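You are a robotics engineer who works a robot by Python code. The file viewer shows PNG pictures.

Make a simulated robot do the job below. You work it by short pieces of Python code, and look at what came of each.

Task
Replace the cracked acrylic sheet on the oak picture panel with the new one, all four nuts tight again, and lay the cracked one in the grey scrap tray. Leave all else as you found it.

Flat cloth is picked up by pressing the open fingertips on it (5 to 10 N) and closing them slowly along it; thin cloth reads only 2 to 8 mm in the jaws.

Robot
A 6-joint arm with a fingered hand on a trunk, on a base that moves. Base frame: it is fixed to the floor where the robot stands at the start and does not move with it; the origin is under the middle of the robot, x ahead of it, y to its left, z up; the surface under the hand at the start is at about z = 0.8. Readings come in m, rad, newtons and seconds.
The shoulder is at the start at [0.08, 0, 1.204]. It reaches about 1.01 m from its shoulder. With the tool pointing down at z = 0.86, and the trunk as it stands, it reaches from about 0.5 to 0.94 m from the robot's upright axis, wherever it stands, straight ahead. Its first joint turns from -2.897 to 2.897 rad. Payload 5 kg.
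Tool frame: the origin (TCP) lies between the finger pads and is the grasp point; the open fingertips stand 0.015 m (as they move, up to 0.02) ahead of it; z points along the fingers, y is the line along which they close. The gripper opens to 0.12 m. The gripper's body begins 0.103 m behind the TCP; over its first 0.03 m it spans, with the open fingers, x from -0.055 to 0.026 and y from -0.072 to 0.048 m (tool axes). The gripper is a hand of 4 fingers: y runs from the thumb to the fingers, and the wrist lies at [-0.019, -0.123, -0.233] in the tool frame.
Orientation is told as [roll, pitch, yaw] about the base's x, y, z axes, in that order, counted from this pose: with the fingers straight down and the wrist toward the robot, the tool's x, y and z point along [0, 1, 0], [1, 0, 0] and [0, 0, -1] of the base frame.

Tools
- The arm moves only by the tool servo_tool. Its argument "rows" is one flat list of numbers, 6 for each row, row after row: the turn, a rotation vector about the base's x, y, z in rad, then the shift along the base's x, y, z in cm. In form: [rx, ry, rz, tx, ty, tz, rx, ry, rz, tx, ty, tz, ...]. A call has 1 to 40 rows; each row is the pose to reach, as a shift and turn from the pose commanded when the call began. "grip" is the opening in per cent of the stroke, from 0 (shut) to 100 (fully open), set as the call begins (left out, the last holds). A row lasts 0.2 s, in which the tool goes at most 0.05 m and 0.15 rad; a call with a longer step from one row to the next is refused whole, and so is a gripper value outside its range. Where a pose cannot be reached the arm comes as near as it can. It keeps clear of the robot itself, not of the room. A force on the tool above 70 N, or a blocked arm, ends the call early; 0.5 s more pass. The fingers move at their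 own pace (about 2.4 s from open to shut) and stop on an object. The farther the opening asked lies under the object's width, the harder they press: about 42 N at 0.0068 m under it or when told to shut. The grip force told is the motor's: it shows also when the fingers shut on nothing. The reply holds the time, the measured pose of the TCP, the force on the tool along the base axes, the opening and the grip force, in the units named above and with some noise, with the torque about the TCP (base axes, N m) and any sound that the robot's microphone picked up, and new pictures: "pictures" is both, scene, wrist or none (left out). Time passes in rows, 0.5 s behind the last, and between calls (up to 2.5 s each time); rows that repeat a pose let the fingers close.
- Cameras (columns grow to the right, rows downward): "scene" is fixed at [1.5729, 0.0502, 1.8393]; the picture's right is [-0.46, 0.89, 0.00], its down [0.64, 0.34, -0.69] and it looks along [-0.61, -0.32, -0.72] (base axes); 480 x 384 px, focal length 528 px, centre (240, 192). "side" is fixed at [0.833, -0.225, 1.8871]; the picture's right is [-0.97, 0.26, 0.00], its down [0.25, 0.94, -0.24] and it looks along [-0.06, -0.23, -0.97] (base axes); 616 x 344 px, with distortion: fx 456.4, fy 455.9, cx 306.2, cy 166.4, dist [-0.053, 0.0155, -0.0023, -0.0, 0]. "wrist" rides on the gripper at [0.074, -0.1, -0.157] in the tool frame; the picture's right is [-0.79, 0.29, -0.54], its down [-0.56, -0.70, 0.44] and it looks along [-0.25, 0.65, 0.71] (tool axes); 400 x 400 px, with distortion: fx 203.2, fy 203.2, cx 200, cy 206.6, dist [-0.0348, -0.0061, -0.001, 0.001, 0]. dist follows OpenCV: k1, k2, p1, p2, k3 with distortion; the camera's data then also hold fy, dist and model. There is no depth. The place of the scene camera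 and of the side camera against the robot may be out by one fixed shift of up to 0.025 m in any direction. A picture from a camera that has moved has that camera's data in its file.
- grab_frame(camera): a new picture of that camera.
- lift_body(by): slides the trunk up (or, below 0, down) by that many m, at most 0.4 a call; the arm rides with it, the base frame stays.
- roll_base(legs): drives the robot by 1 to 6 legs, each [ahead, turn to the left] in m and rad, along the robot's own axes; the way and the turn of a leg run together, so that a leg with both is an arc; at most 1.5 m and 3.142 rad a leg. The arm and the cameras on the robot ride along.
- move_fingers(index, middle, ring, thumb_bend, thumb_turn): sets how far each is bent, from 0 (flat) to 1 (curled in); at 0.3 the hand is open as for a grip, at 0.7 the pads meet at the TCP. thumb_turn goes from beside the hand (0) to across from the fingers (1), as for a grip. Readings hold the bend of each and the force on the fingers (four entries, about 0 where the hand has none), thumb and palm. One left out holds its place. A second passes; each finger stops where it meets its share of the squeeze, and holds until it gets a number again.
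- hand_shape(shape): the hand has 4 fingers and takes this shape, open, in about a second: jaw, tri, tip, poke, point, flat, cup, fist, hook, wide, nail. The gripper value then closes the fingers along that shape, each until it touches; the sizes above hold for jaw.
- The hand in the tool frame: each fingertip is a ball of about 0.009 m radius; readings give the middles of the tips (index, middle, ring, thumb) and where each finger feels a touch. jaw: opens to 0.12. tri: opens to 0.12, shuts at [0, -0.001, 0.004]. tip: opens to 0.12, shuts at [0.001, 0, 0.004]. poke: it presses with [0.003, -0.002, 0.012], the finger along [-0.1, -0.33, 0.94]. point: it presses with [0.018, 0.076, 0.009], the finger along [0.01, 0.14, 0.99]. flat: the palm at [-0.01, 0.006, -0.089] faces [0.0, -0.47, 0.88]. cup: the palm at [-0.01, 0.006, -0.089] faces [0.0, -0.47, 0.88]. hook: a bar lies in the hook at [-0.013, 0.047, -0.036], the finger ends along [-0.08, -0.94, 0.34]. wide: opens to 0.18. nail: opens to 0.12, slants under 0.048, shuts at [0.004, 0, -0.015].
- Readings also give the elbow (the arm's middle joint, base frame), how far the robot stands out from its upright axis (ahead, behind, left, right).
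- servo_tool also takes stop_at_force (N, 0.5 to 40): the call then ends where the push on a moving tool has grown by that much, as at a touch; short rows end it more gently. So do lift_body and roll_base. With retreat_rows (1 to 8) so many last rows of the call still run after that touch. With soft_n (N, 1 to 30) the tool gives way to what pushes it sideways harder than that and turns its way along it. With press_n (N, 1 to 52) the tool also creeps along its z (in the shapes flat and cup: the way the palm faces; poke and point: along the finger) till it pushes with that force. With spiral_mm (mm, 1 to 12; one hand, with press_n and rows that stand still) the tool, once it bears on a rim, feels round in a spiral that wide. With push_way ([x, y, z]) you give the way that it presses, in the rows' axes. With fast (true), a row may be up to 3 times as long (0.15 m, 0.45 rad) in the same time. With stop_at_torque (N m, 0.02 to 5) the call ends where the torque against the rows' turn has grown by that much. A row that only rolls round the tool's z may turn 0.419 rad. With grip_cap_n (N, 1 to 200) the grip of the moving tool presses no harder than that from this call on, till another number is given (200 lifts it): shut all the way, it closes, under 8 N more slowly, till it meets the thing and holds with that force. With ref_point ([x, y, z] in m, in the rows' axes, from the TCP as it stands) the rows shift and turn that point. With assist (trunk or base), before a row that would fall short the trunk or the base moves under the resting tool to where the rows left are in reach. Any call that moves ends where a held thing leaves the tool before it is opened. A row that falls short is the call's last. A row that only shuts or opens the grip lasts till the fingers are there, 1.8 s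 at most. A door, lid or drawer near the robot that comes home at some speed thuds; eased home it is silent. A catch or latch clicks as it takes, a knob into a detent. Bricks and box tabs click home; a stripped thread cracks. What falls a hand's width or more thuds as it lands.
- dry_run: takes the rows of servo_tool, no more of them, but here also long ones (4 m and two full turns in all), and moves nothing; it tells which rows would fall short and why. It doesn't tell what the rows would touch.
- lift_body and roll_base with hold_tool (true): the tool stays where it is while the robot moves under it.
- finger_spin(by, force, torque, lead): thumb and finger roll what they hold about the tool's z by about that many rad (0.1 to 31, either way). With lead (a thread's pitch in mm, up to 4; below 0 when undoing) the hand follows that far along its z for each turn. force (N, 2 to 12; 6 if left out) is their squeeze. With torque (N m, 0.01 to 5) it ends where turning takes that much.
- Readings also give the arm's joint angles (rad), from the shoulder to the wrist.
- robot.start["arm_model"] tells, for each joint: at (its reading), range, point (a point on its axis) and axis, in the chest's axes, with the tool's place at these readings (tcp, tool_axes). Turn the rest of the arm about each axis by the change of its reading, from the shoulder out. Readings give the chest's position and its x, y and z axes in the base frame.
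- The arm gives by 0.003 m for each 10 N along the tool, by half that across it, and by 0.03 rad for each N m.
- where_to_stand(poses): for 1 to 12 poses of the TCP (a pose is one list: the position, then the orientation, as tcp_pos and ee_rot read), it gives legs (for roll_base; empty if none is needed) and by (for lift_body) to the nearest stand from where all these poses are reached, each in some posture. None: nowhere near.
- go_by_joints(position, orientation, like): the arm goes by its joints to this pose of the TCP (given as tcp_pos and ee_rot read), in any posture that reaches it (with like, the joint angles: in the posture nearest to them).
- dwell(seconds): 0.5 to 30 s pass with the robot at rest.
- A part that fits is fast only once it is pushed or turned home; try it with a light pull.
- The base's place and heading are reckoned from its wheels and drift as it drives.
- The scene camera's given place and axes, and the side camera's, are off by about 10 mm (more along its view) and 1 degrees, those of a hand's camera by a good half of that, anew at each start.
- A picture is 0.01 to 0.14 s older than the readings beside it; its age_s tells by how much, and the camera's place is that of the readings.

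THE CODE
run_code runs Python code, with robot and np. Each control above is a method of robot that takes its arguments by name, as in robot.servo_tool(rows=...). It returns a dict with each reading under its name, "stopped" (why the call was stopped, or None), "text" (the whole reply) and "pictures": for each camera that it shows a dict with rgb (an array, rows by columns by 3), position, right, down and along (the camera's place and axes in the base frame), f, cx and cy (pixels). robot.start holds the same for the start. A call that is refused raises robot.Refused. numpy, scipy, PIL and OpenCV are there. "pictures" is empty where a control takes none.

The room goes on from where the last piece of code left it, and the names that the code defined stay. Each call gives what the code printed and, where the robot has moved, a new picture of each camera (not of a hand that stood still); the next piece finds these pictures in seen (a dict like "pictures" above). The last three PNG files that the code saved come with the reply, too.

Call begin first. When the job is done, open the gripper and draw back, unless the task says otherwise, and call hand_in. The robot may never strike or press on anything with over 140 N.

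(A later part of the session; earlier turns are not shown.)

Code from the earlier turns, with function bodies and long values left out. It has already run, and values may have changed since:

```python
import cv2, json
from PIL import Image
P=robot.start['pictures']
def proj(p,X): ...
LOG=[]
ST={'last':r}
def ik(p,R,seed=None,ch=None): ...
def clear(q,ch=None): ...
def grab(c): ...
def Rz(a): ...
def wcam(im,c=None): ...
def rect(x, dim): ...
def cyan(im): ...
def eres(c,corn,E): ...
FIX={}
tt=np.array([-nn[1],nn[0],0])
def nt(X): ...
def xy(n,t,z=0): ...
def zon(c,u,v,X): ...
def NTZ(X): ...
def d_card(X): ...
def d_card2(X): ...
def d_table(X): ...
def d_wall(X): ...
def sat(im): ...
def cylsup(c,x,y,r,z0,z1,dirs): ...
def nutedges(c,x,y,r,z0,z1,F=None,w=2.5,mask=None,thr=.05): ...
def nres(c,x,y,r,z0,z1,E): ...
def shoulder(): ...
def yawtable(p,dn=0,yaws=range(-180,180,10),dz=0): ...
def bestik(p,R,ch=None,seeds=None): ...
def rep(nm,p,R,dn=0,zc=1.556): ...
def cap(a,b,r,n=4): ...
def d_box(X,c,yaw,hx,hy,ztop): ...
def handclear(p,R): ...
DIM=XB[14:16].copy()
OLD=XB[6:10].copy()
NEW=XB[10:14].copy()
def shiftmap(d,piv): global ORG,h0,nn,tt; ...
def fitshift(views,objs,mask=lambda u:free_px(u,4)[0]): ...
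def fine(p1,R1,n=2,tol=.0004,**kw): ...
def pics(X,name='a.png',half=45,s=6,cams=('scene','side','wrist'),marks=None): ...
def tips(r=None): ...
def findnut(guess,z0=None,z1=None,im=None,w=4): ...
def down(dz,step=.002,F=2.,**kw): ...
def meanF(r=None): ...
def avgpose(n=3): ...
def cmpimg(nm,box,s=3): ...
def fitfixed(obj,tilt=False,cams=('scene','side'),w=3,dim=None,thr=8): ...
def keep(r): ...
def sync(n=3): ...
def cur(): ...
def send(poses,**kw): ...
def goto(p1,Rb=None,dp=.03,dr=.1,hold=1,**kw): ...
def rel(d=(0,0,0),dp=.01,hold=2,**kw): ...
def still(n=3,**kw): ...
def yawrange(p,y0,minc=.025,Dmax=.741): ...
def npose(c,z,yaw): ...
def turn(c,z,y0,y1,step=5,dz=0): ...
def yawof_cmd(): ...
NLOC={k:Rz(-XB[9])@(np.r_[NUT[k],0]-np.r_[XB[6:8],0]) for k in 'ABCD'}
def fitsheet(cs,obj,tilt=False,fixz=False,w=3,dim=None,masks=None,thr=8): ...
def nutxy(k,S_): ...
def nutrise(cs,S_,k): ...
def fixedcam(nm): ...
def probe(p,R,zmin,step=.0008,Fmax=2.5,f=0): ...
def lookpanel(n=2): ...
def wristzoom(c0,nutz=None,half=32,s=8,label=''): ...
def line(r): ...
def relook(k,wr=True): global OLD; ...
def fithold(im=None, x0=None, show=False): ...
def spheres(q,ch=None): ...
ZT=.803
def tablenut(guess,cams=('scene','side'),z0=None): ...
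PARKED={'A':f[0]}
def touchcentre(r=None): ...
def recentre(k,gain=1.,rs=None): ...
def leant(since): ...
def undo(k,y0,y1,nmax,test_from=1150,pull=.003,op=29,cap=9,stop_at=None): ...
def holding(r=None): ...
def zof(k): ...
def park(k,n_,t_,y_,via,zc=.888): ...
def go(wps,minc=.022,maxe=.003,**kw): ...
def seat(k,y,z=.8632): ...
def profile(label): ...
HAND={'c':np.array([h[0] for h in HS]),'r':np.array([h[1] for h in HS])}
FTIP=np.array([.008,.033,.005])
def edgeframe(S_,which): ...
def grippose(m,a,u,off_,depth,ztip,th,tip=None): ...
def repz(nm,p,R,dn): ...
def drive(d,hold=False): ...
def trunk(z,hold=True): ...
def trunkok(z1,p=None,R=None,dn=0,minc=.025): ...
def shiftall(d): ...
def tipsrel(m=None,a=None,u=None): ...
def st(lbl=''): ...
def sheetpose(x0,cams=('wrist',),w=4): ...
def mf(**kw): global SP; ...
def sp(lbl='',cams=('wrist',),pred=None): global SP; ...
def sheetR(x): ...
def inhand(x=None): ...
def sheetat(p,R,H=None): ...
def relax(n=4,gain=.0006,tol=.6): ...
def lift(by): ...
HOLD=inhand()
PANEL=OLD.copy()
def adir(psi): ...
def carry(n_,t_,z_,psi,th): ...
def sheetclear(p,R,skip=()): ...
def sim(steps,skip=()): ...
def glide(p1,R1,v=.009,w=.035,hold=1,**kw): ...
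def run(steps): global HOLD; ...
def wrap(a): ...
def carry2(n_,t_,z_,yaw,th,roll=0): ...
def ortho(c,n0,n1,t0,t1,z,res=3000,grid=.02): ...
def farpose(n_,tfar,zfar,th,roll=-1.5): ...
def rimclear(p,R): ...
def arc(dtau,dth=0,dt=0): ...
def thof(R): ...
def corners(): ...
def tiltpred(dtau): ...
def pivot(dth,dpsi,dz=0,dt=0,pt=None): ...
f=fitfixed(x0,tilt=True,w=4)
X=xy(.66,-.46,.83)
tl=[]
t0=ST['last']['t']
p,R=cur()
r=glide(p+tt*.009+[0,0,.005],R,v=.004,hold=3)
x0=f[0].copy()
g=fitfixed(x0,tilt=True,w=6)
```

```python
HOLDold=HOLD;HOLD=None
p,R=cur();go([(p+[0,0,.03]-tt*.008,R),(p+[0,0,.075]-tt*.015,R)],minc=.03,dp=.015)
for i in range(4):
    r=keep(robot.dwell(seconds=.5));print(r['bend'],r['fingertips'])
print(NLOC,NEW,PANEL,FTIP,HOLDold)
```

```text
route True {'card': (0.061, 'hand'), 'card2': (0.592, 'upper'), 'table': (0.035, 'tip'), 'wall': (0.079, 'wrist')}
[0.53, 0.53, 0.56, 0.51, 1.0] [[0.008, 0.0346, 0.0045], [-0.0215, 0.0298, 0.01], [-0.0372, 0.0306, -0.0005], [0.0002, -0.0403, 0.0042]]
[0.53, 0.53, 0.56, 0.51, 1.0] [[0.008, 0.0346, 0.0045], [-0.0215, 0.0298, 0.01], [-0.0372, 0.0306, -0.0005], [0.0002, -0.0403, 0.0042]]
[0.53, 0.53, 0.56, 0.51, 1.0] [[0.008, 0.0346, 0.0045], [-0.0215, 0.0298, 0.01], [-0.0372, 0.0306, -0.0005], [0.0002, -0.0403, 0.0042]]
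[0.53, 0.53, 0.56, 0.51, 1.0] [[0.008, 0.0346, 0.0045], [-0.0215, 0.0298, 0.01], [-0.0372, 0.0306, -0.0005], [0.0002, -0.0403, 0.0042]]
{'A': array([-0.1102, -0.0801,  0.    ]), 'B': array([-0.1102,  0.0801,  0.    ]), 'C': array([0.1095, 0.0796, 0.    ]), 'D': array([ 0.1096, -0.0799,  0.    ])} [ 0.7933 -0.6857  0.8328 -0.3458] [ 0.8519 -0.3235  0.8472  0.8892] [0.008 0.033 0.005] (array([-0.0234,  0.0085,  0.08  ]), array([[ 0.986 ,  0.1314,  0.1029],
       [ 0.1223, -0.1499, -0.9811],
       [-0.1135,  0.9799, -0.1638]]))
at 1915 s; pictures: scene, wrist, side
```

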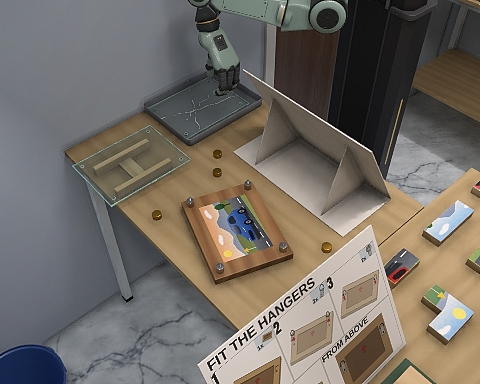

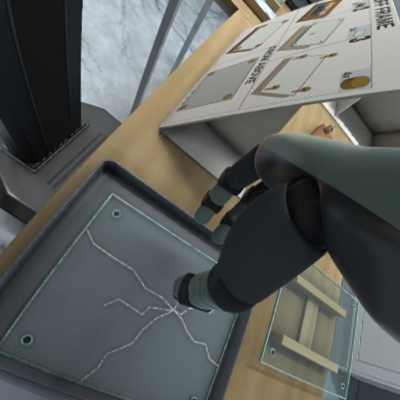

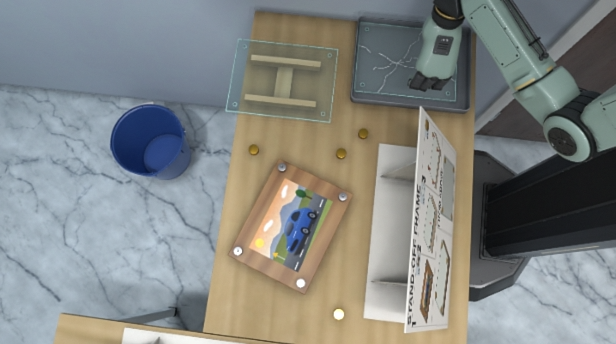

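```python
r=keep(robot.hand_shape(shape='jaw'));r=keep(robot.dwell(seconds=1));print(r['bend'],r['fingertips'])
keep(robot.move_fingers(index=.49,middle=.49,ring=.47,thumb_bend=.68,thumb_turn=1));r=keep(robot.dwell(seconds=1));print(r['bend'],r['fingertips'])
print(r['text'])
for l in LOG[-40:]:
    print(l['t'],l['bend'],l['fingertips'][1],l['fingertips'][2])
```

```text
[0.31, 0.3, 0.3, 0.34, 0.98] [[0.0075, 0.066, 0.0052], [-0.0142, 0.0689, 0.0049], [-0.0362, 0.0688, 0.0], [-0.0001, -0.071, 0.0013]]
[0.34, 0.49, 0.47, 0.69, 1.0] [[0.009, 0.059, 0.0068], [-0.0147, 0.0411, 0.0051], [-0.0356, 0.0431, 0.0004], [-0.0005, -0.0127, 0.0034]]
t: 1918.8
tcp_pos: [0.4605, -0.5947, 0.9233]
ee_rot: [-0.062, 0.27, 1.214]
ft_force: [0.8, -0.3, -0.6]
mean force: [0.05, 0.2, -0.23]
wrist_torque: [-0.04, 0.03, 0.02]
width: 0.0575
grip_force: 0.1
shape: fingers
bend: [0.34, 0.49, 0.47, 0.69, 1.0]
finger forces: [0.1, 0.0, 0.1, 0.0, 0.0, 0.0]
fingertips: [[0.009, 0.059, 0.0068], [-0.0147, 0.0411, 0.0051], [-0.0356, 0.0431, 0.0004], [-0.0005, -0.0127, 0.0034]]
joint angles: [0.826, -0.016, 0.0, 1.787, 0.316, -2.007, -2.342]
elbow: [0.3239, -0.3304, 1.1497]
trunk travel left (down, up): [-0.838, 0.002]
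robot x, y, heading: [0.2346, -0.2726, -0.375]
stands out: [0.391, 0.296, 0.338, 0.34]
chest position: [0.2351, -0.2707, 1.5578]
chest axes: [[0.9302, -0.3671, 0.0], [0.3671, 0.9302, 0.0001], [0.0, -0.0001, 1.0]]
1861.2 [0.5, 0.52, 0.5, 0.84, 1.0] [-0.0142, 0.0365, 0.0046] [-0.0363, 0.0383, 0.0]
1866.0 [0.5, 0.52, 0.5, 0.84, 1.0] [-0.0142, 0.0365, 0.0046] [-0.0363, 0.0383, 0.0]
1866.6 [0.5, 0.52, 0.5, 0.84, 1.0] [-0.0142, 0.0365, 0.0046] [-0.0363, 0.0383, 0.0]
1867.7 [0.5, 0.52, 0.5, 0.84, 1.0] [-0.0142, 0.0365, 0.0046] [-0.0363, 0.0383, 0.0]
1868.3 [0.5, 0.52, 0.5, 0.84, 1.0] [-0.0142, 0.0365, 0.0046] [-0.0363, 0.0383, 0.0]
1869.2 [0.5, 0.52, 0.5, 0.84, 1.0] [-0.0142, 0.0365, 0.0046] [-0.0363, 0.0383, 0.0]
1869.8 [0.5, 0.52, 0.5, 0.84, 1.0] [-0.0142, 0.0365, 0.0046] [-0.0363, 0.0383, 0.0]
1871.1 [0.5, 0.52, 0.5, 0.84, 1.0] [-0.0142, 0.0365, 0.0046] [-0.0363, 0.0383, 0.0]
1872.4 [0.5, 0.52, 0.5, 0.84, 1.0] [-0.0142, 0.0365, 0.0046] [-0.0363, 0.0383, 0.0]
1873.7 [0.5, 0.52, 0.5, 0.84, 1.0] [-0.0142, 0.0365, 0.0046] [-0.0363, 0.0383, 0.0]
1875.0 [0.5, 0.52, 0.5, 0.84, 1.0] [-0.0142, 0.0365, 0.0046] [-0.0363, 0.0383, 0.0]
1876.3 [0.51, 0.52, 0.5, 0.84, 1.0] [-0.0142, 0.0365, 0.0046] [-0.0363, 0.0383, 0.0]
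1877.6 [0.51, 0.52, 0.5, 0.84, 1.0] [-0.0142, 0.0365, 0.0046] [-0.0363, 0.0383, 0.0]
1879.5 [0.51, 0.52, 0.5, 0.84, 1.0] [-0.0142, 0.0359, 0.0049] [-0.0363, 0.0383, 0.0]
1880.8 [0.51, 0.52, 0.51, 0.71, 1.0] [-0.0134, 0.036, 0.0046] [-0.0363, 0.0383, 0.0]
1881.7 [0.51, 0.52, 0.51, 0.71, 1.0] [-0.0134, 0.036, 0.0046] [-0.0363, 0.0383, 0.0]
1885.7 [0.56, 0.52, 0.51, 0.71, 1.0] [-0.0134, 0.036, 0.0046] [-0.0363, 0.0383, 0.0]
1888.1 [0.57, 0.52, 0.51, 0.71, 1.0] [-0.0134, 0.036, 0.0046] [-0.0368, 0.0372, 0.0001]
1889.5 [0.53, 0.55, 0.53, 0.51, 1.0] [-0.0144, 0.0323, 0.0054] [-0.0343, 0.0342, 0.0009]
1890.1 [0.53, 0.55, 0.54, 0.51, 1.0] [-0.0139, 0.0311, 0.0045] [-0.0353, 0.0328, 0.0]
1892.6 [0.54, 0.55, 0.57, 0.51, 1.0] [-0.0144, 0.0317, 0.0056] [-0.0328, 0.0302, -0.0001]
1895.0 [0.53, 0.55, 0.54, 0.5, 1.0] [-0.0144, 0.0317, 0.0056] [-0.0367, 0.0327, 0.0001]
1897.7 [0.53, 0.56, 0.54, 0.5, 1.0] [-0.0135, 0.0297, 0.004] [-0.0367, 0.0327, 0.0001]
1900.5 [0.53, 0.55, 0.55, 0.51, 1.0] [-0.0164, 0.031, 0.0053] [-0.033, 0.0317, -0.0002]
1902.2 [0.53, 0.53, 0.52, 0.51, 1.0] [-0.01, 0.0346, 0.0051] [-0.0354, 0.0361, 0.001]
1904.1 [0.53, 0.55, 0.61, 0.51, 1.0] [-0.019, 0.0308, 0.005] [-0.0343, 0.0239, -0.0015]
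1906.0 [0.53, 0.53, 0.54, 0.51, 1.0] [-0.0133, 0.0351, 0.0039] [-0.0368, 0.0344, -0.0015]
1908.6 [0.53, 0.53, 0.51, 0.5, 1.0] [-0.0195, 0.033, 0.0078] [-0.0373, 0.0367, 0.0016]
1910.0 [0.53, 0.53, 0.56, 0.51, 1.0] [-0.0215, 0.0298, 0.01] [-0.0372, 0.0306, -0.0005]
1910.9 [0.53, 0.53, 0.56, 0.51, 1.0] [-0.0215, 0.0298, 0.01] [-0.0372, 0.0306, -0.0005]
1912.1 [0.53, 0.53, 0.56, 0.51, 1.0] [-0.0215, 0.0298, 0.01] [-0.0372, 0.0306, -0.0005]
1912.6 [0.53, 0.53, 0.56, 0.51, 1.0] [-0.0215, 0.0298, 0.01] [-0.0372, 0.0306, -0.0005]
1913.1 [0.53, 0.53, 0.56, 0.51, 1.0] [-0.0215, 0.0298, 0.01] [-0.0372, 0.0306, -0.0005]
1913.6 [0.53, 0.53, 0.56, 0.51, 1.0] [-0.0215, 0.0298, 0.01] [-0.0372, 0.0306, -0.0005]
1914.1 [0.53, 0.53, 0.56, 0.51, 1.0] [-0.0215, 0.0298, 0.01] [-0.0372, 0.0306, -0.0005]
1914.7 [0.53, 0.53, 0.56, 0.51, 1.0] [-0.0215, 0.0298, 0.01] [-0.0372, 0.0306, -0.0005]
1915.5 [0.41, 0.42, 0.42, 0.42, 0.99] [-0.0148, 0.0508, 0.0049] [-0.0363, 0.052, 0.0004]
1916.7 [0.31, 0.3, 0.3, 0.34, 0.98] [-0.0142, 0.0689, 0.0049] [-0.0362, 0.0688, 0.0]
1917.8 [0.34, 0.49, 0.47, 0.69, 1.0] [-0.0147, 0.0411, 0.0051] [-0.0356, 0.0431, 0.0004]
1918.8 [0.34, 0.49, 0.47, 0.69, 1.0] [-0.0147, 0.0411, 0.0051] [-0.0356, 0.0431, 0.0004]
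at 1919 s; pictures: scene, wrist, side
```

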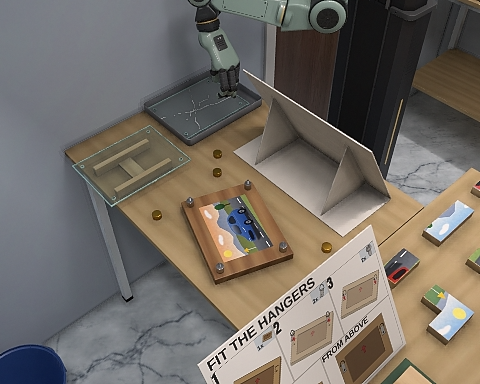

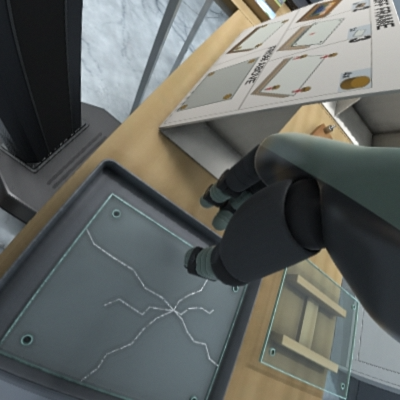

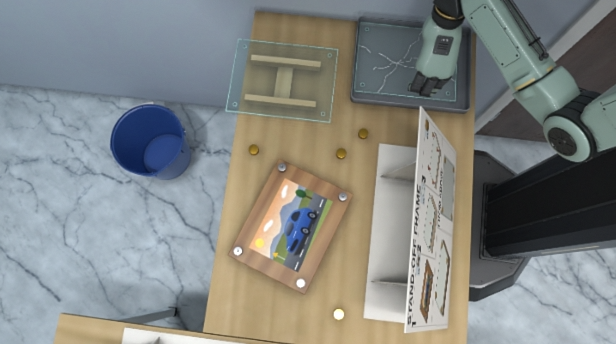

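```python
keep(robot.move_fingers(index=.49));r=keep(robot.dwell(seconds=1));print(r['bend'],r['fingertips'])
def avg(nm,k=6):
    return dict(FIX[nm],rgb=np.mean([grab(nm)['rgb'].astype(np.float32) for i in range(k)],0).round().astype(np.uint8))
BARE={nm:avg(nm) for nm in ['scene','side']}
START={nm:dict(FIX[nm],rgb=P[nm]['rgb']) for nm in ['scene','side']}
f0=fitsheet([START['scene'],START['side']],OLD,w=5);print('start sheet',f0,'OLD',OLD)
def orthoP(c,S_,z,hx=.15,hy=.12,res=2000):
    us=np.arange(-hx,hx,1/res);vs=np.arange(hy,-hy,-1/res);U,V=np.meshgrid(us,vs)
    X=np.c_[U.ravel(),V.ravel(),0*U.ravel()]@Rz(S_[3]).T+[S_[0],S_[1],z]
    uv=proj(c,X).reshape(len(vs),len(us),2).astype(np.float32);return cv2.remap(np.ascontiguousarray(c['rgb']),uv[...,0],uv[...,1],cv2.INTER_CUBIC)
S0=f0[0]
Image.fromarray(np.vstack([np.hstack([orthoP(D[nm],S0,.8245) for nm in ['scene','side']]) for D in (START,BARE)])).save('a.png')
```

```text
[0.48, 0.49, 0.47, 0.69, 1.0] [[0.0079, 0.0413, 0.0045], [-0.0147, 0.0411, 0.0051], [-0.0356, 0.0431, 0.0004], [-0.0005, -0.0127, 0.0034]]
start sheet (array([ 0.8567, -0.3227,  0.8472,  0.8598]), [148, 154], 0.07) OLD [ 0.8519 -0.3235  0.8472  0.8892]
at 1921 s; pictures: scene, wrist, side, a.png
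```

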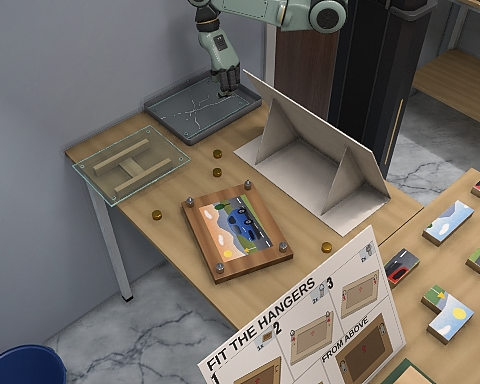

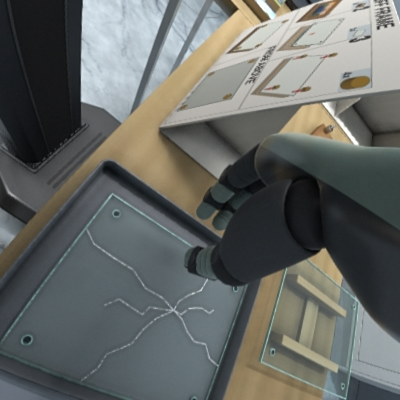

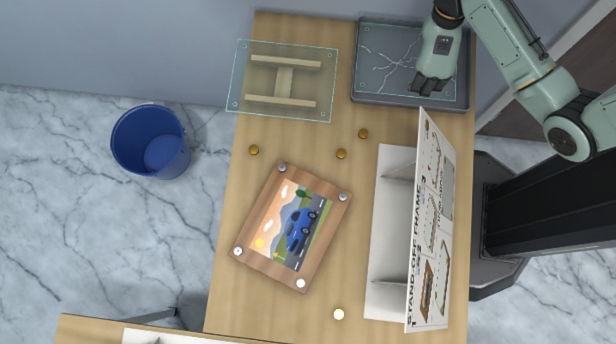

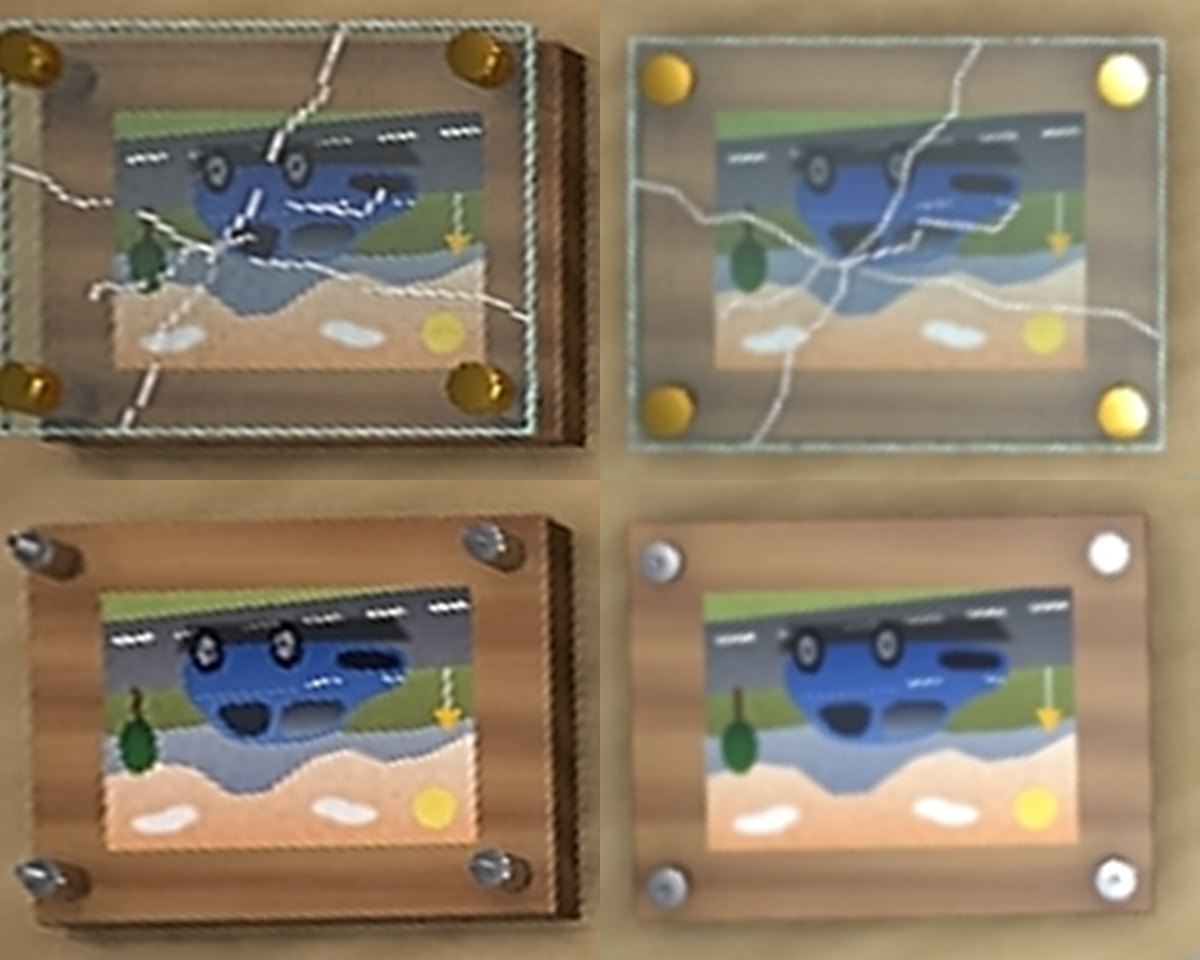

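```python
from scipy import ndimage as ndi
def feat(im,s=2.5):
    f=im.astype(np.float32);f=np.stack([f[...,0]-f[...,2],f[...,1]-(f[...,0]+f[...,2])/2,f.mean(2)],-1)
    return np.stack([cv2.GaussianBlur(f[...,i],(0,0),s)-cv2.GaussianBlur(f[...,i],(0,0),20) for i in range(3)],-1)
def regist(cref,Sref,c,S_,z=.8245,hx=.1,hy=.072):
    A=feat(orthoP(cref,Sref,z,hx,hy))[::2,::2]
    def res(x,w=None):
        B=feat(orthoP(c,[x[0]/1e3,x[1]/1e3,0,x[2]/1e2],z,hx,hy))[::2,::2]
        k=(A*B).sum((0,1))/(B*B).sum((0,1));return (A-B*k).ravel()
    x=np.array([S_[0]*1e3,S_[1]*1e3,S_[3]*1e2])
    for it in range(8):
        r0=res(x);J=np.stack([(res(x+d*.4)-res(x-d*.4))/.8 for d in np.eye(3)],1);s=1.5*np.median(abs(r0))+1e-6;w=1/(1+(r0/(2*s))**2)**2
        dx=-np.linalg.solve(J.T@(J*w[:,None]),J.T@(w*r0));x=x+dx*1.3
    return np.array([x[0]/1e3,x[1]/1e3,Sref[2],x[2]/1e2]),dx.round(3)
for nm in ['scene','side']: print(nm,regist(START[nm],S0,BARE[nm],OLD))
print(fitfixed(NEW,w=4),NEW)
```

```text
scene (array([ 0.8528, -0.3259,  0.8472,  0.8798]), array([-0.001, -0.006, -0.002], dtype=float32))
side (array([ 0.8528, -0.3259,  0.8472,  0.8792]), array([ 0.001, -0.001, -0.001], dtype=float32))
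(array([ 0.7928, -0.6861,  0.8324, -0.3454]), [153, 117], 0.09) [ 0.7933 -0.6857  0.8328 -0.3458]
at 1921 s; pictures: none, as the robot has not moved
```

```python
TGT=np.array([.8528,-.3259,.8472,.8795]);PANEL=TGT.copy()
NEW=np.array([0.7928,-0.6861,0.8326,-0.3454]);mN,aN,uN=edgeframe(NEW,'new');print(nt(mN),aN,uN)
print(PARKED)
HS_c=HAND['c'].copy();HS_r=HAND['r'].copy()
def handmodel(r=None):
    # shift the distal spheres of HS to the fingertips as they read
    r=r or ST['last'];T=np.array(r['fingertips']);c=HS_c.copy()
    for i,x0 in enumerate([.008,-.014,-.035]):
        k=(abs(c[:,0]-x0)<.0005)&(c[:,1]>.03)&(c[:,2]>-.082);wgt=np.clip((c[k,2]+.081)/.068,0,1)
        c[k,1]+=(T[i,1]-.033)*wgt
    k=(c[:,1]<.025)&(c[:,2]>-.07)&(c[:,0]>0);wgt=np.clip((c[k,2]+.07)/.057,0,1)
    c[k]+=np.outer(wgt,T[3]-[.007,.021,-.013])
    return c,HS_r
def near(p,R,hm=None,sheet=NEW):
    c,r=hm or handmodel();X=p+c@R.T;out={}
    out['table']=(X[:,2]-ZT-r).min()
    out['panel']=(d_box(X,PANEL[:2],PANEL[3],.13,.1,.8245)-r).min()
    out['studs']=min((np.hypot(np.maximum(0,np.linalg.norm(X[:,:2]-nutxy(k,PANEL),axis=1)-rr),np.maximum(0,X[:,2]-zz))-r).min() for k in 'ABCD' for rr,zz in [(.01,.844),(.004,.857)])
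    out['nuts']=min((np.hypot(np.maximum(0,np.linalg.norm(X[:,:2]-np.array(PARKED[k][:2]),axis=1)-.0125),np.maximum(0,X[:,2]-.817))-r).min() for k in PARKED)
    out['rest']=(d_box(X,NEW[:2],NEW[3],.09,.062,.829)-r).min()
    if sheet is not None:
        Y=(X-sheet[:3])@(sheetR(sheet) if len(sheet)>4 else Rz(sheet[3]));Y[:,2]+=.002
        out['sheet']=(np.linalg.norm(np.maximum(0,abs(Y)-[.13,.1,.002]),axis=1)-r).min()
    return {k:round(float(v),4) for k,v in out.items()}
for dep,z,th in [(-.03,.88,40),(-.018,.85,35),(-.015,.83,32),(-.015,.825,30),(0,.825,28),(.012,.825,27),(.022,.825,27),(.022,.832,24),(.022,.84,22)]:
    p,R=grippose(mN,aN,uN,.04,dep,z,th);q,e=ik(p,R,[.8,.5,0,1,0,-1.5,-2.3])
    print(dep,z,th,near(p,R),'ik %.4f'%e,q.round(2),clear(q)['card'])
```

```text
[ 0.9781 -0.2758  0.8326] [-0.3386 -0.9409  0.    ] [-0.9409  0.3386  0.    ]
{'A': array([ 0.6307, -0.5068]), 'B': array([ 0.6965, -0.4691]), 'C': array([ 0.7952, -0.1024]), 'D': array([ 0.9048, -0.5282])}
-0.03 0.88 40 {'table': 0.0601, 'panel': 0.0494, 'studs': 0.0327, 'nuts': 0.061, 'rest': 0.0768, 'sheet': 0.0449} ik 0.0000 [-0.05  0.53  0.    0.94 -0.23 -1.47 -1.53] (0.068, 'fore')
-0.018 0.85 35 {'table': 0.0276, 'panel': 0.0229, 'studs': 0.0278, 'nuts': 0.044, 'rest': 0.0533, 'sheet': 0.0161} ik 0.0000 [-0.07  0.58  0.    0.74 -0.32 -1.34 -1.45] (0.072, 'fore')
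-0.015 0.83 32 {'table': 0.0061, 'panel': 0.0149, 'studs': 0.0185, 'nuts': 0.0318, 'rest': 0.0416, 'sheet': 0.0111} ik 0.0000 [-0.09  0.64  0.    0.53 -0.39 -1.22 -1.37] (0.084, 'fore')
-0.015 0.825 30 {'table': 0.0001, 'panel': 0.0095, 'studs': 0.0115, 'nuts': 0.0295, 'rest': 0.0391, 'sheet': 0.0128} ik 0.0000 [-0.11  0.7   0.    0.39 -0.44 -1.16 -1.3 ] (0.097, 'fore')
0 0.825 28 {'table': -0.0008, 'panel': 0.0217, 'studs': 0.0199, 'nuts': 0.0351, 'rest': 0.0322, 'sheet': 0.0024} ik 0.0000 [-0.1   0.74  0.    0.28 -0.49 -1.11 -1.26] (0.109, 'fore')
0.012 0.825 27 {'table': -0.0013, 'panel': 0.0297, 'studs': 0.0289, 'nuts': 0.0391, 'rest': 0.0207, 'sheet': 0.0018} ik 0.0006 [-0.08  0.77  0.    0.21 -0.52 -1.07 -1.24] (0.117, 'fore')
0.022 0.825 27 {'table': -0.0013, 'panel': 0.0378, 'studs': 0.0381, 'nuts': 0.0443, 'rest': 0.0107, 'sheet': 0.0018} ik 0.0004 [-0.06  0.77  0.    0.21 -0.53 -1.06 -1.26] (0.117, 'fore')
0.022 0.832 24 {'table': 0.0043, 'panel': 0.0382, 'studs': 0.0365, 'nuts': 0.0454, 'rest': 0.0103, 'sheet': -0.005} ik 0.0011 [-0.09  0.77  0.    0.21 -0.58 -1.09 -1.21] (0.117, 'fore')
0.022 0.84 22 {'table': 0.0106, 'panel': 0.0407, 'studs': 0.037, 'nuts': 0.048, 'rest': 0.0104, 'sheet': -0.009} ik 0.0001 [-0.1   0.78  0.    0.21 -0.61 -1.11 -1.19] (0.118, 'fore')
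at 1921 s; pictures: none, as the robot has not moved
```

```python
def gp(dep,z,th,off=.04): return grippose(mN,aN,uN,off,dep,z,th)
p,R=cur()
steps=[('tool',*gp(.09,.91,60,.22)),('tool',*gp(.07,.91,50,.1)),('tool',*gp(.0,.91,42)),('tool',*gp(-.022,.88,40)),('tool',*gp(-.016,.84,40)),('base',.03),('tool',*gp(-.016,.825,40)),('tool',*gp(.021,.825,40)),('tool',*gp(.021,.838,23)),('tool',*gp(.021,.87,20)),('tool',*gp(.021,.93,22))]
sim(steps)
for s in steps:
    if s[0]=='tool': print(near(s[1],s[2]))
```

```text
tool err 0.0000 j4 1.62 j6 1.98 j7 2.29 [ 0.45  0.16  0.    1.62  0.11 -1.83 -2.03] {}
tool err 0.0000 j4 1.29 j6 1.81 j7 2.00 [ 0.23  0.38  0.    1.29 -0.05 -1.66 -1.84] {'card': (0.053, 'fore')}
tool err 0.0000 j4 1.06 j6 1.65 j7 1.79 [ 0.02  0.51  0.    1.06 -0.19 -1.57 -1.62] {'card': (0.056, 'fore')}
tool err 0.0000 j4 0.94 j6 1.52 j7 1.58 [-0.04  0.53  0.    0.94 -0.23 -1.47 -1.54] {}
tool err 0.0000 j4 0.73 j6 1.42 j7 1.53 [-0.03  0.58  0.    0.73 -0.23 -1.31 -1.51] {'table': (0.022, 'tip')}
base err 0.0000 j4 0.78 j6 1.40 j7 1.53 [-0.03  0.46  0.    0.94 -0.23 -1.4  -1.53] {'card': (0.048, 'fore'), 'table': (0.022, 'tip')}
tool err 0.0000 j4 0.86 j6 1.34 j7 1.52 [-0.03  0.48  0.    0.86 -0.23 -1.34 -1.52] {'card': (0.05, 'fore'), 'table': (0.007, 'tip')}
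tool err 0.0000 j4 0.85 j6 1.33 j7 1.58 [ 0.04  0.48  0.    0.85 -0.23 -1.32 -1.58] {'card': (0.05, 'fore'), 'table': (0.007, 'tip')}
tool err 0.0000 j4 0.71 j6 1.32 j7 1.54 [-0.1   0.52  0.    0.71 -0.54 -1.31 -1.34] {'card': (0.05, 'fore'), 'table': (0.009, 'tip')}
tool err 0.0000 j4 0.78 j6 1.42 j7 1.36 [-0.12  0.49  0.    0.85 -0.58 -1.42 -1.36] {'card': (0.051, 'fore'), 'table': (0.028, 'hand')}
tool err 0.0000 j4 0.96 j6 1.61 j7 1.50 [-0.11  0.43  0.    1.14 -0.54 -1.61 -1.5 ] {'card': (0.049, 'fore')}
{'table': 0.0929, 'panel': 0.2091, 'studs': 0.2154, 'nuts': 0.1062, 'rest': 0.1065, 'sheet': 0.0773}
{'table': 0.0915, 'panel': 0.1513, 'studs': 0.1478, 'nuts': 0.1364, 'rest': 0.0655, 'sheet': 0.0619}
{'table': 0.0905, 'panel': 0.0896, 'studs': 0.0761, 'nuts': 0.0973, 'rest': 0.0771, 'sheet': 0.0612}
{'table': 0.0601, 'panel': 0.0515, 'studs': 0.0391, 'nuts': 0.0637, 'rest': 0.0701, 'sheet': 0.0398}
{'table': 0.0201, 'panel': 0.0214, 'studs': 0.0292, 'nuts': 0.0412, 'rest': 0.0447, 'sheet': 0.0122}
{'table': 0.0051, 'panel': 0.0155, 'studs': 0.0243, 'nuts': 0.033, 'rest': 0.0322, 'sheet': 0.0144}
{'table': 0.0051, 'panel': 0.0497, 'studs': 0.0572, 'nuts': 0.0523, 'rest': 0.0132, 'sheet': 0.0004}
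{'table': 0.0096, 'panel': 0.0399, 'studs': 0.0367, 'nuts': 0.0471, 'rest': 0.0112, 'sheet': -0.009}
{'table': 0.0385, 'panel': 0.0571, 'studs': 0.051, 'nuts': 0.064, 'rest': 0.0286, 'sheet': 0.0113}
{'table': 0.1006, 'panel': 0.1001, 'studs': 0.0932, 'nuts': 0.1106, 'rest': 0.085, 'sheet': 0.0719}
at 1921 s; pictures: none, as the robot has not moved
```

```python
t0=ST['last']['t']
go([gp(.09,.91,60,.22),gp(.07,.91,50,.1),gp(.0,.91,42),gp(-.022,.88,40)],minc=.035,dp=.025,dr=.08)
print(meanF(),leant(t0))
r=drive(.03,True);print(meanF(),leant(t0))
glide(*gp(-.022,.87,40),hold=3)
fw=sheetpose(np.r_[NEW,0,0],w=6);ff=fitfixed(NEW,w=4);print('wrist',fw,'\nfixed',ff)
print(fitsheet([wcam(grab('wrist'))],NEW,fixz=True,w=6))
print(np.round(tipsrel(mN,aN,uN),4))
```

```text
route True {'card': (0.053, 'fore'), 'card2': (0.414, 'wrist'), 'table': (0.062, 'tip'), 'wall': (0.094, 'wrist')}
[-0.17 -0.35 -0.32] False
base None [ 0.3426 -0.1781  0.    ] -0.0232
[-0.43  0.16 -0.03] False
wrist (array([ 0.7934, -0.6849,  0.8321, -0.3475, -0.0016,  0.0033]), [99], 0.04) 
fixed (array([ 0.7928, -0.6857,  0.8329, -0.3444]), [95, 62], 0.08)
(array([ 0.7935, -0.6845,  0.8326, -0.3453]), [93], 0.06)
[[ 0.039  -0.027   0.8636]
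 [ 0.0164 -0.0266  0.8635]
 [-0.0045 -0.0316  0.865 ]
 [ 0.0305  0.0067  0.9058]]
at 1931 s; pictures: scene, wrist, side
```

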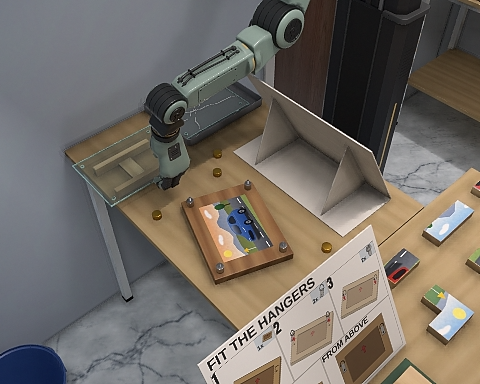

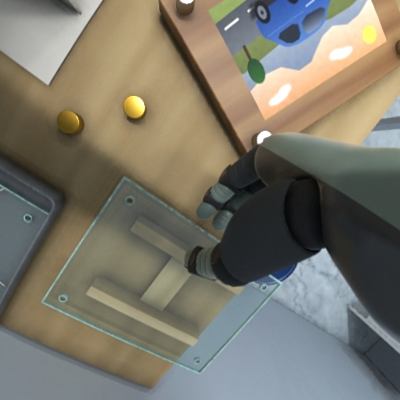

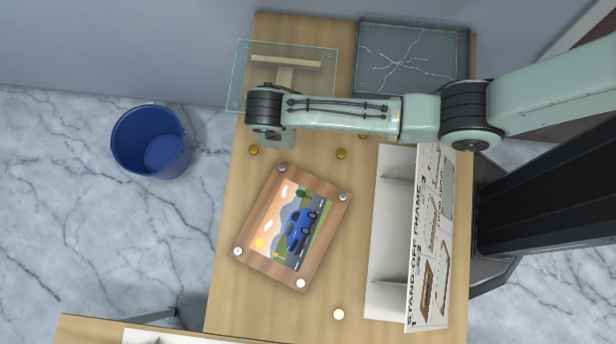

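```python
t0=ST['last']['t']
def rep(lbl=''):
    r=ST['last'];print(lbl,'F',meanF().round(1),'ff',r['finger forces'],'tips',np.round(tipsrel(mN,aN,uN)[:,1:],4).tolist(),r.get('touch'))
glide(*gp(-.012,.84,40),hold=2);rep()
for z in [.831,.828,.826,.825,.824]:
    glide(*gp(-.011,z,40),v=.003,hold=3);rep(z)
    if max(ST['last']['finger forces'])>.6 or np.linalg.norm(meanF())>1.5: break
pics(mN+uN*.03,half=30,s=8)
```

```text
F [ 0.2 -0.1  0. ] ff [0.0, 0.0, 0.0, 0.0, 0.0, 0.0] tips [[-0.0177, 0.8343], [-0.0173, 0.8342], [-0.0222, 0.8357], [0.0161, 0.8764]] None
0.831 F [-0.3  0.3  0.2] ff [0.0, 0.1, 0.0, 0.0, 0.0, 0.0] tips [[-0.016, 0.8235], [-0.0155, 0.8234], [-0.0204, 0.8249], [0.0178, 0.8656]] None
0.828 F [ 0.2 -0.2 -0.1] ff [0.1, 0.0, 0.0, 0.0, 0.1, 0.1] tips [[-0.0164, 0.8232], [-0.0159, 0.823], [-0.0208, 0.8245], [0.0175, 0.8652]] None
0.826 F [0.1 0.2 0.3] ff [0.1, 0.0, 0.0, 0.0, 0.0, 0.0] tips [[-0.0164, 0.8204], [-0.0159, 0.8202], [-0.0209, 0.8217], [0.0174, 0.8624]] None
0.825 F [0.2 0.2 0. ] ff [0.1, 0.0, 0.0, 0.1, 0.0, 0.0] tips [[-0.0169, 0.8196], [-0.0164, 0.8194], [-0.0213, 0.8209], [0.017, 0.8616]] None
0.824 F [ 0.1 -0.1 -0. ] ff [0.0, 0.0, 0.0, 0.0, 0.0, 0.1] tips [[-0.0165, 0.8178], [-0.016, 0.8176], [-0.0209, 0.8191], [0.0174, 0.8598]] None
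at 1938 s; pictures: scene, wrist, side, a.png
```

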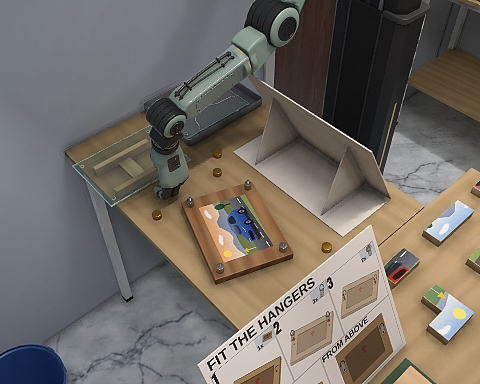

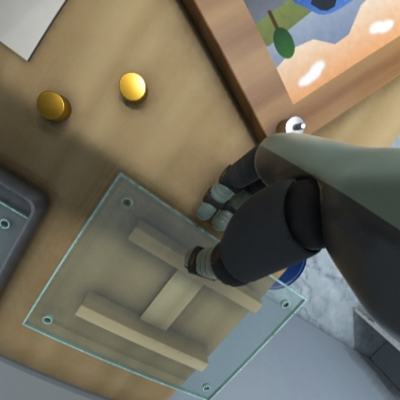

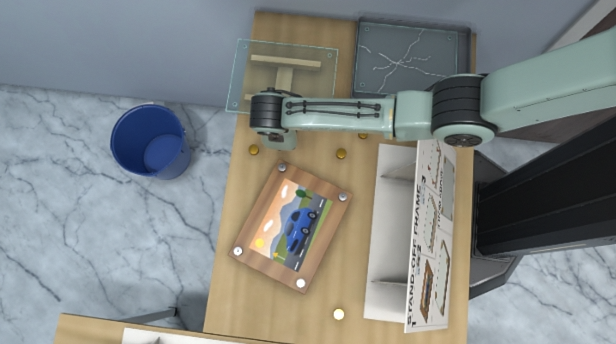

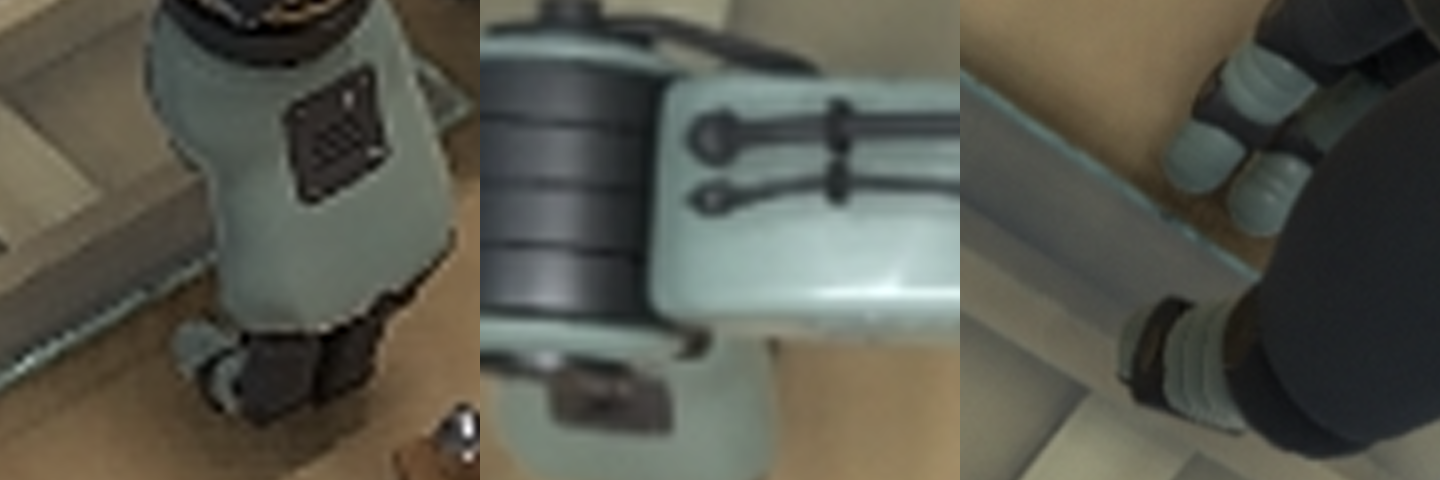

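```python
t0=ST['last']['t'];SP=np.r_[NEW,0,0];sp('before');S_ref=SP.copy()
for dep in [-.002,.006,.013,.019,.024]:
    glide(*gp(dep,.8245,40),v=.004,hold=3);rep(dep);sp('   ')
    if max(ST['last']['finger forces'])>1.5 or np.linalg.norm(meanF())>2 or np.linalg.norm(SP[:2]-S_ref[:2])>.002: break
```

```text
before sheet (array([ 0.7938, -0.6855,  0.8333, -0.3479, -0.0023,  0.0026]), [110], 0.03) [0.8338 0.8334 0.8327 0.8331]
-0.002 F [0.  0.  0.1] ff [0.0, 0.0, 0.1, 0.1, 0.0, 0.0] tips [[-0.0078, 0.817], [-0.0072, 0.8168], [-0.0122, 0.8183], [0.0261, 0.859]] None
    sheet (array([ 0.7939, -0.686 ,  0.8332, -0.3453, -0.0025,  0.0019]), [121], 0.04) [0.8337 0.8332 0.8327 0.8332]
0.006 F [ 0.2 -0.3 -0.4] ff [0.1, 0.0, 0.0, 0.0, 0.0, 0.0] tips [[0.0001, 0.8192], [0.0007, 0.819], [-0.0043, 0.8205], [0.034, 0.8612]] None
    sheet (array([ 0.7933, -0.686 ,  0.8323, -0.3465, -0.0034,  0.0026]), [117], 0.04) [0.833  0.8323 0.8316 0.8323]
0.013 F [-0.3  0.4 -0.9] ff [1.0, 0.0, 0.0, 0.0, 0.1, 0.0] tips [[0.008, 0.8167], [0.0075, 0.8172], [0.0026, 0.8188], [0.0407, 0.8596]] [[0.0101, 0.0377, -0.0071], None, None, None]
    sheet (array([ 0.7939, -0.6883,  0.8325, -0.3392, -0.0037,  0.0021]), [119], 0.04) [0.8332 0.8325 0.8319 0.8326]
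at 1942 s; pictures: scene, wrist, side
```

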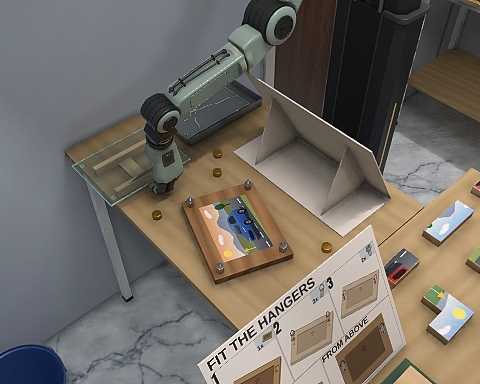

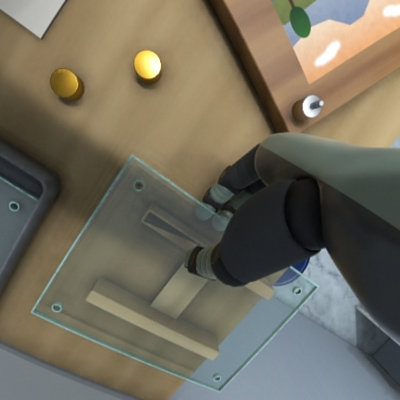

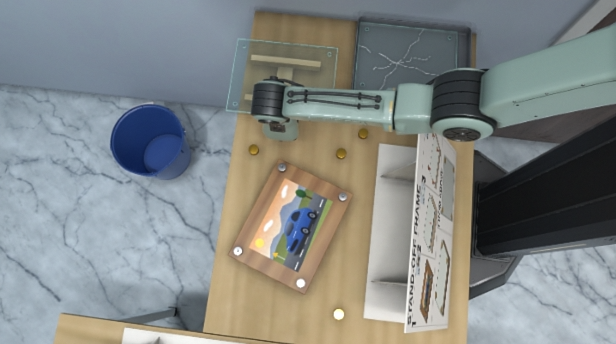

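```python
t0=ST['last']['t']
glide(*gp(.004,.8245,40),v=.004,hold=1)
glide(*gp(.002,.8255,33),v=.003,w=.02,hold=3);rep('33')
for z in [.8245,.8235,.8225,.8215,.8205]:
    glide(*gp(.002,z,33),v=.003,hold=3);rep(z)
    if max(ST['last']['finger forces'])>.6 or np.linalg.norm(meanF())>1.5: break
sp()
```

```text
33 F [-0.1  0.2  0. ] ff [0.0, 0.0, 0.1, 0.0, 0.1, 0.0] tips [[-0.0014, 0.8181], [-0.0021, 0.8172], [-0.007, 0.818], [0.0259, 0.8632]] None
0.8245 F [ 0.  -0.   0.1] ff [0.0, 0.0, 0.1, 0.0, 0.0, 0.0] tips [[-0.003, 0.819], [-0.0037, 0.8181], [-0.0086, 0.8189], [0.0244, 0.8641]] None
0.8235 F [ 0.4 -0.1  0.4] ff [0.1, 0.1, 0.0, 0.0, 0.1, 0.0] tips [[-0.0031, 0.8173], [-0.0038, 0.8164], [-0.0088, 0.8172], [0.0242, 0.8624]] None
0.8225 F [ 0.2 -0.1 -0.1] ff [0.0, 0.0, 0.0, 0.1, 0.1, 0.0] tips [[-0.0028, 0.8164], [-0.0035, 0.8155], [-0.0084, 0.8163], [0.0245, 0.8615]] None
0.8215 F [-0.1 -0.   0.2] ff [0.1, 0.0, 0.1, 0.0, 0.1, 0.1] tips [[-0.0022, 0.8161], [-0.0034, 0.8173], [-0.0079, 0.816], [0.0251, 0.8612]] None
0.8205 F [-0.5 -0.3  2.7] ff [0.1, 4.7, 0.0, 0.1, 0.1, 0.1] tips [[-0.0026, 0.8162], [-0.0032, 0.8135], [-0.0082, 0.8162], [0.0248, 0.8612]] [None, [-0.0146, 0.0644, -0.0035], None, None]
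 sheet (array([ 0.7938, -0.6883,  0.8325, -0.3442, -0.002 ,  0.0032]), [115], 0.04) [0.8331 0.8327 0.8318 0.8322]
at 1952 s; pictures: scene, wrist, side
```

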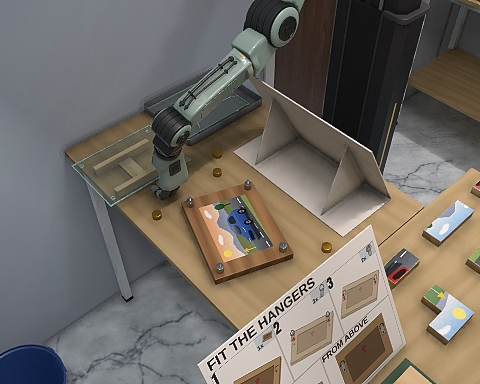

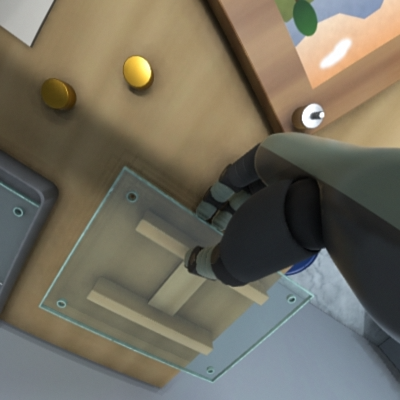

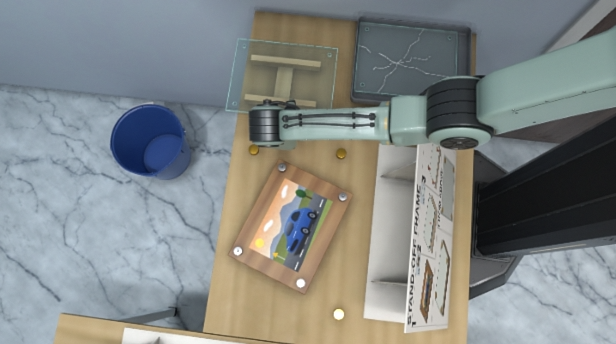

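```python
t0=ST['last']['t']
NEW=np.r_[SP[:2],.8326,SP[3]];mN,aN,uN=edgeframe(NEW,'new');S_ref=SP.copy()
glide(*gp(.000,.8235,32),v=.003,hold=3);rep('up')
for dep in [.006,.012,.017,.021,.0245]:
    glide(*gp(dep,.8233,32),v=.004,hold=2);rep(dep);sp('   ')
    if max(ST['last']['finger forces'])>1.5 or np.linalg.norm(meanF())>2 or np.linalg.norm(SP[:2]-S_ref[:2])>.002: break
```

```text
up F [-0.1 -0.2 -0.1] ff [0.0, 0.1, 0.0, 0.0, 0.0, 0.1] tips [[-0.0033, 0.8172], [-0.0035, 0.8166], [-0.0088, 0.8174], [0.0233, 0.8628]] None
0.006 F [-0.6  0.1  0.2] ff [0.0, 0.0, 0.0, 0.0, 0.0, 0.1] tips [[0.0019, 0.8172], [0.0017, 0.8166], [-0.0037, 0.8174], [0.0285, 0.8628]] None
    sheet (array([ 0.7949, -0.6878,  0.833 , -0.3436, -0.003 ,  0.0013]), [108], 0.03) [0.8334 0.8329 0.8325 0.8331]
0.012 F [-0.3 -0.4  0.3] ff [0.0, 0.0, 0.0, 0.1, 0.0, 0.1] tips [[0.0079, 0.8169], [0.0077, 0.8163], [0.0024, 0.8171], [0.0345, 0.8625]] None
    sheet (array([ 0.7949, -0.687 ,  0.8324, -0.3453, -0.0026,  0.004 ]), [113], 0.03) [0.8332 0.8327 0.8317 0.8322]
0.017 F [-0.1  0.2 -0.4] ff [0.0, 0.1, 0.0, 0.0, 0.0, 0.0] tips [[0.0128, 0.8168], [0.0126, 0.8162], [0.0073, 0.817], [0.0394, 0.8624]] None
    sheet (array([ 0.7948, -0.6862,  0.8318, -0.3454, -0.0002,  0.0034]), [110], 0.03) [0.8323 0.8322 0.8313 0.8314]
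at 1955 s; pictures: scene, wrist, side
```

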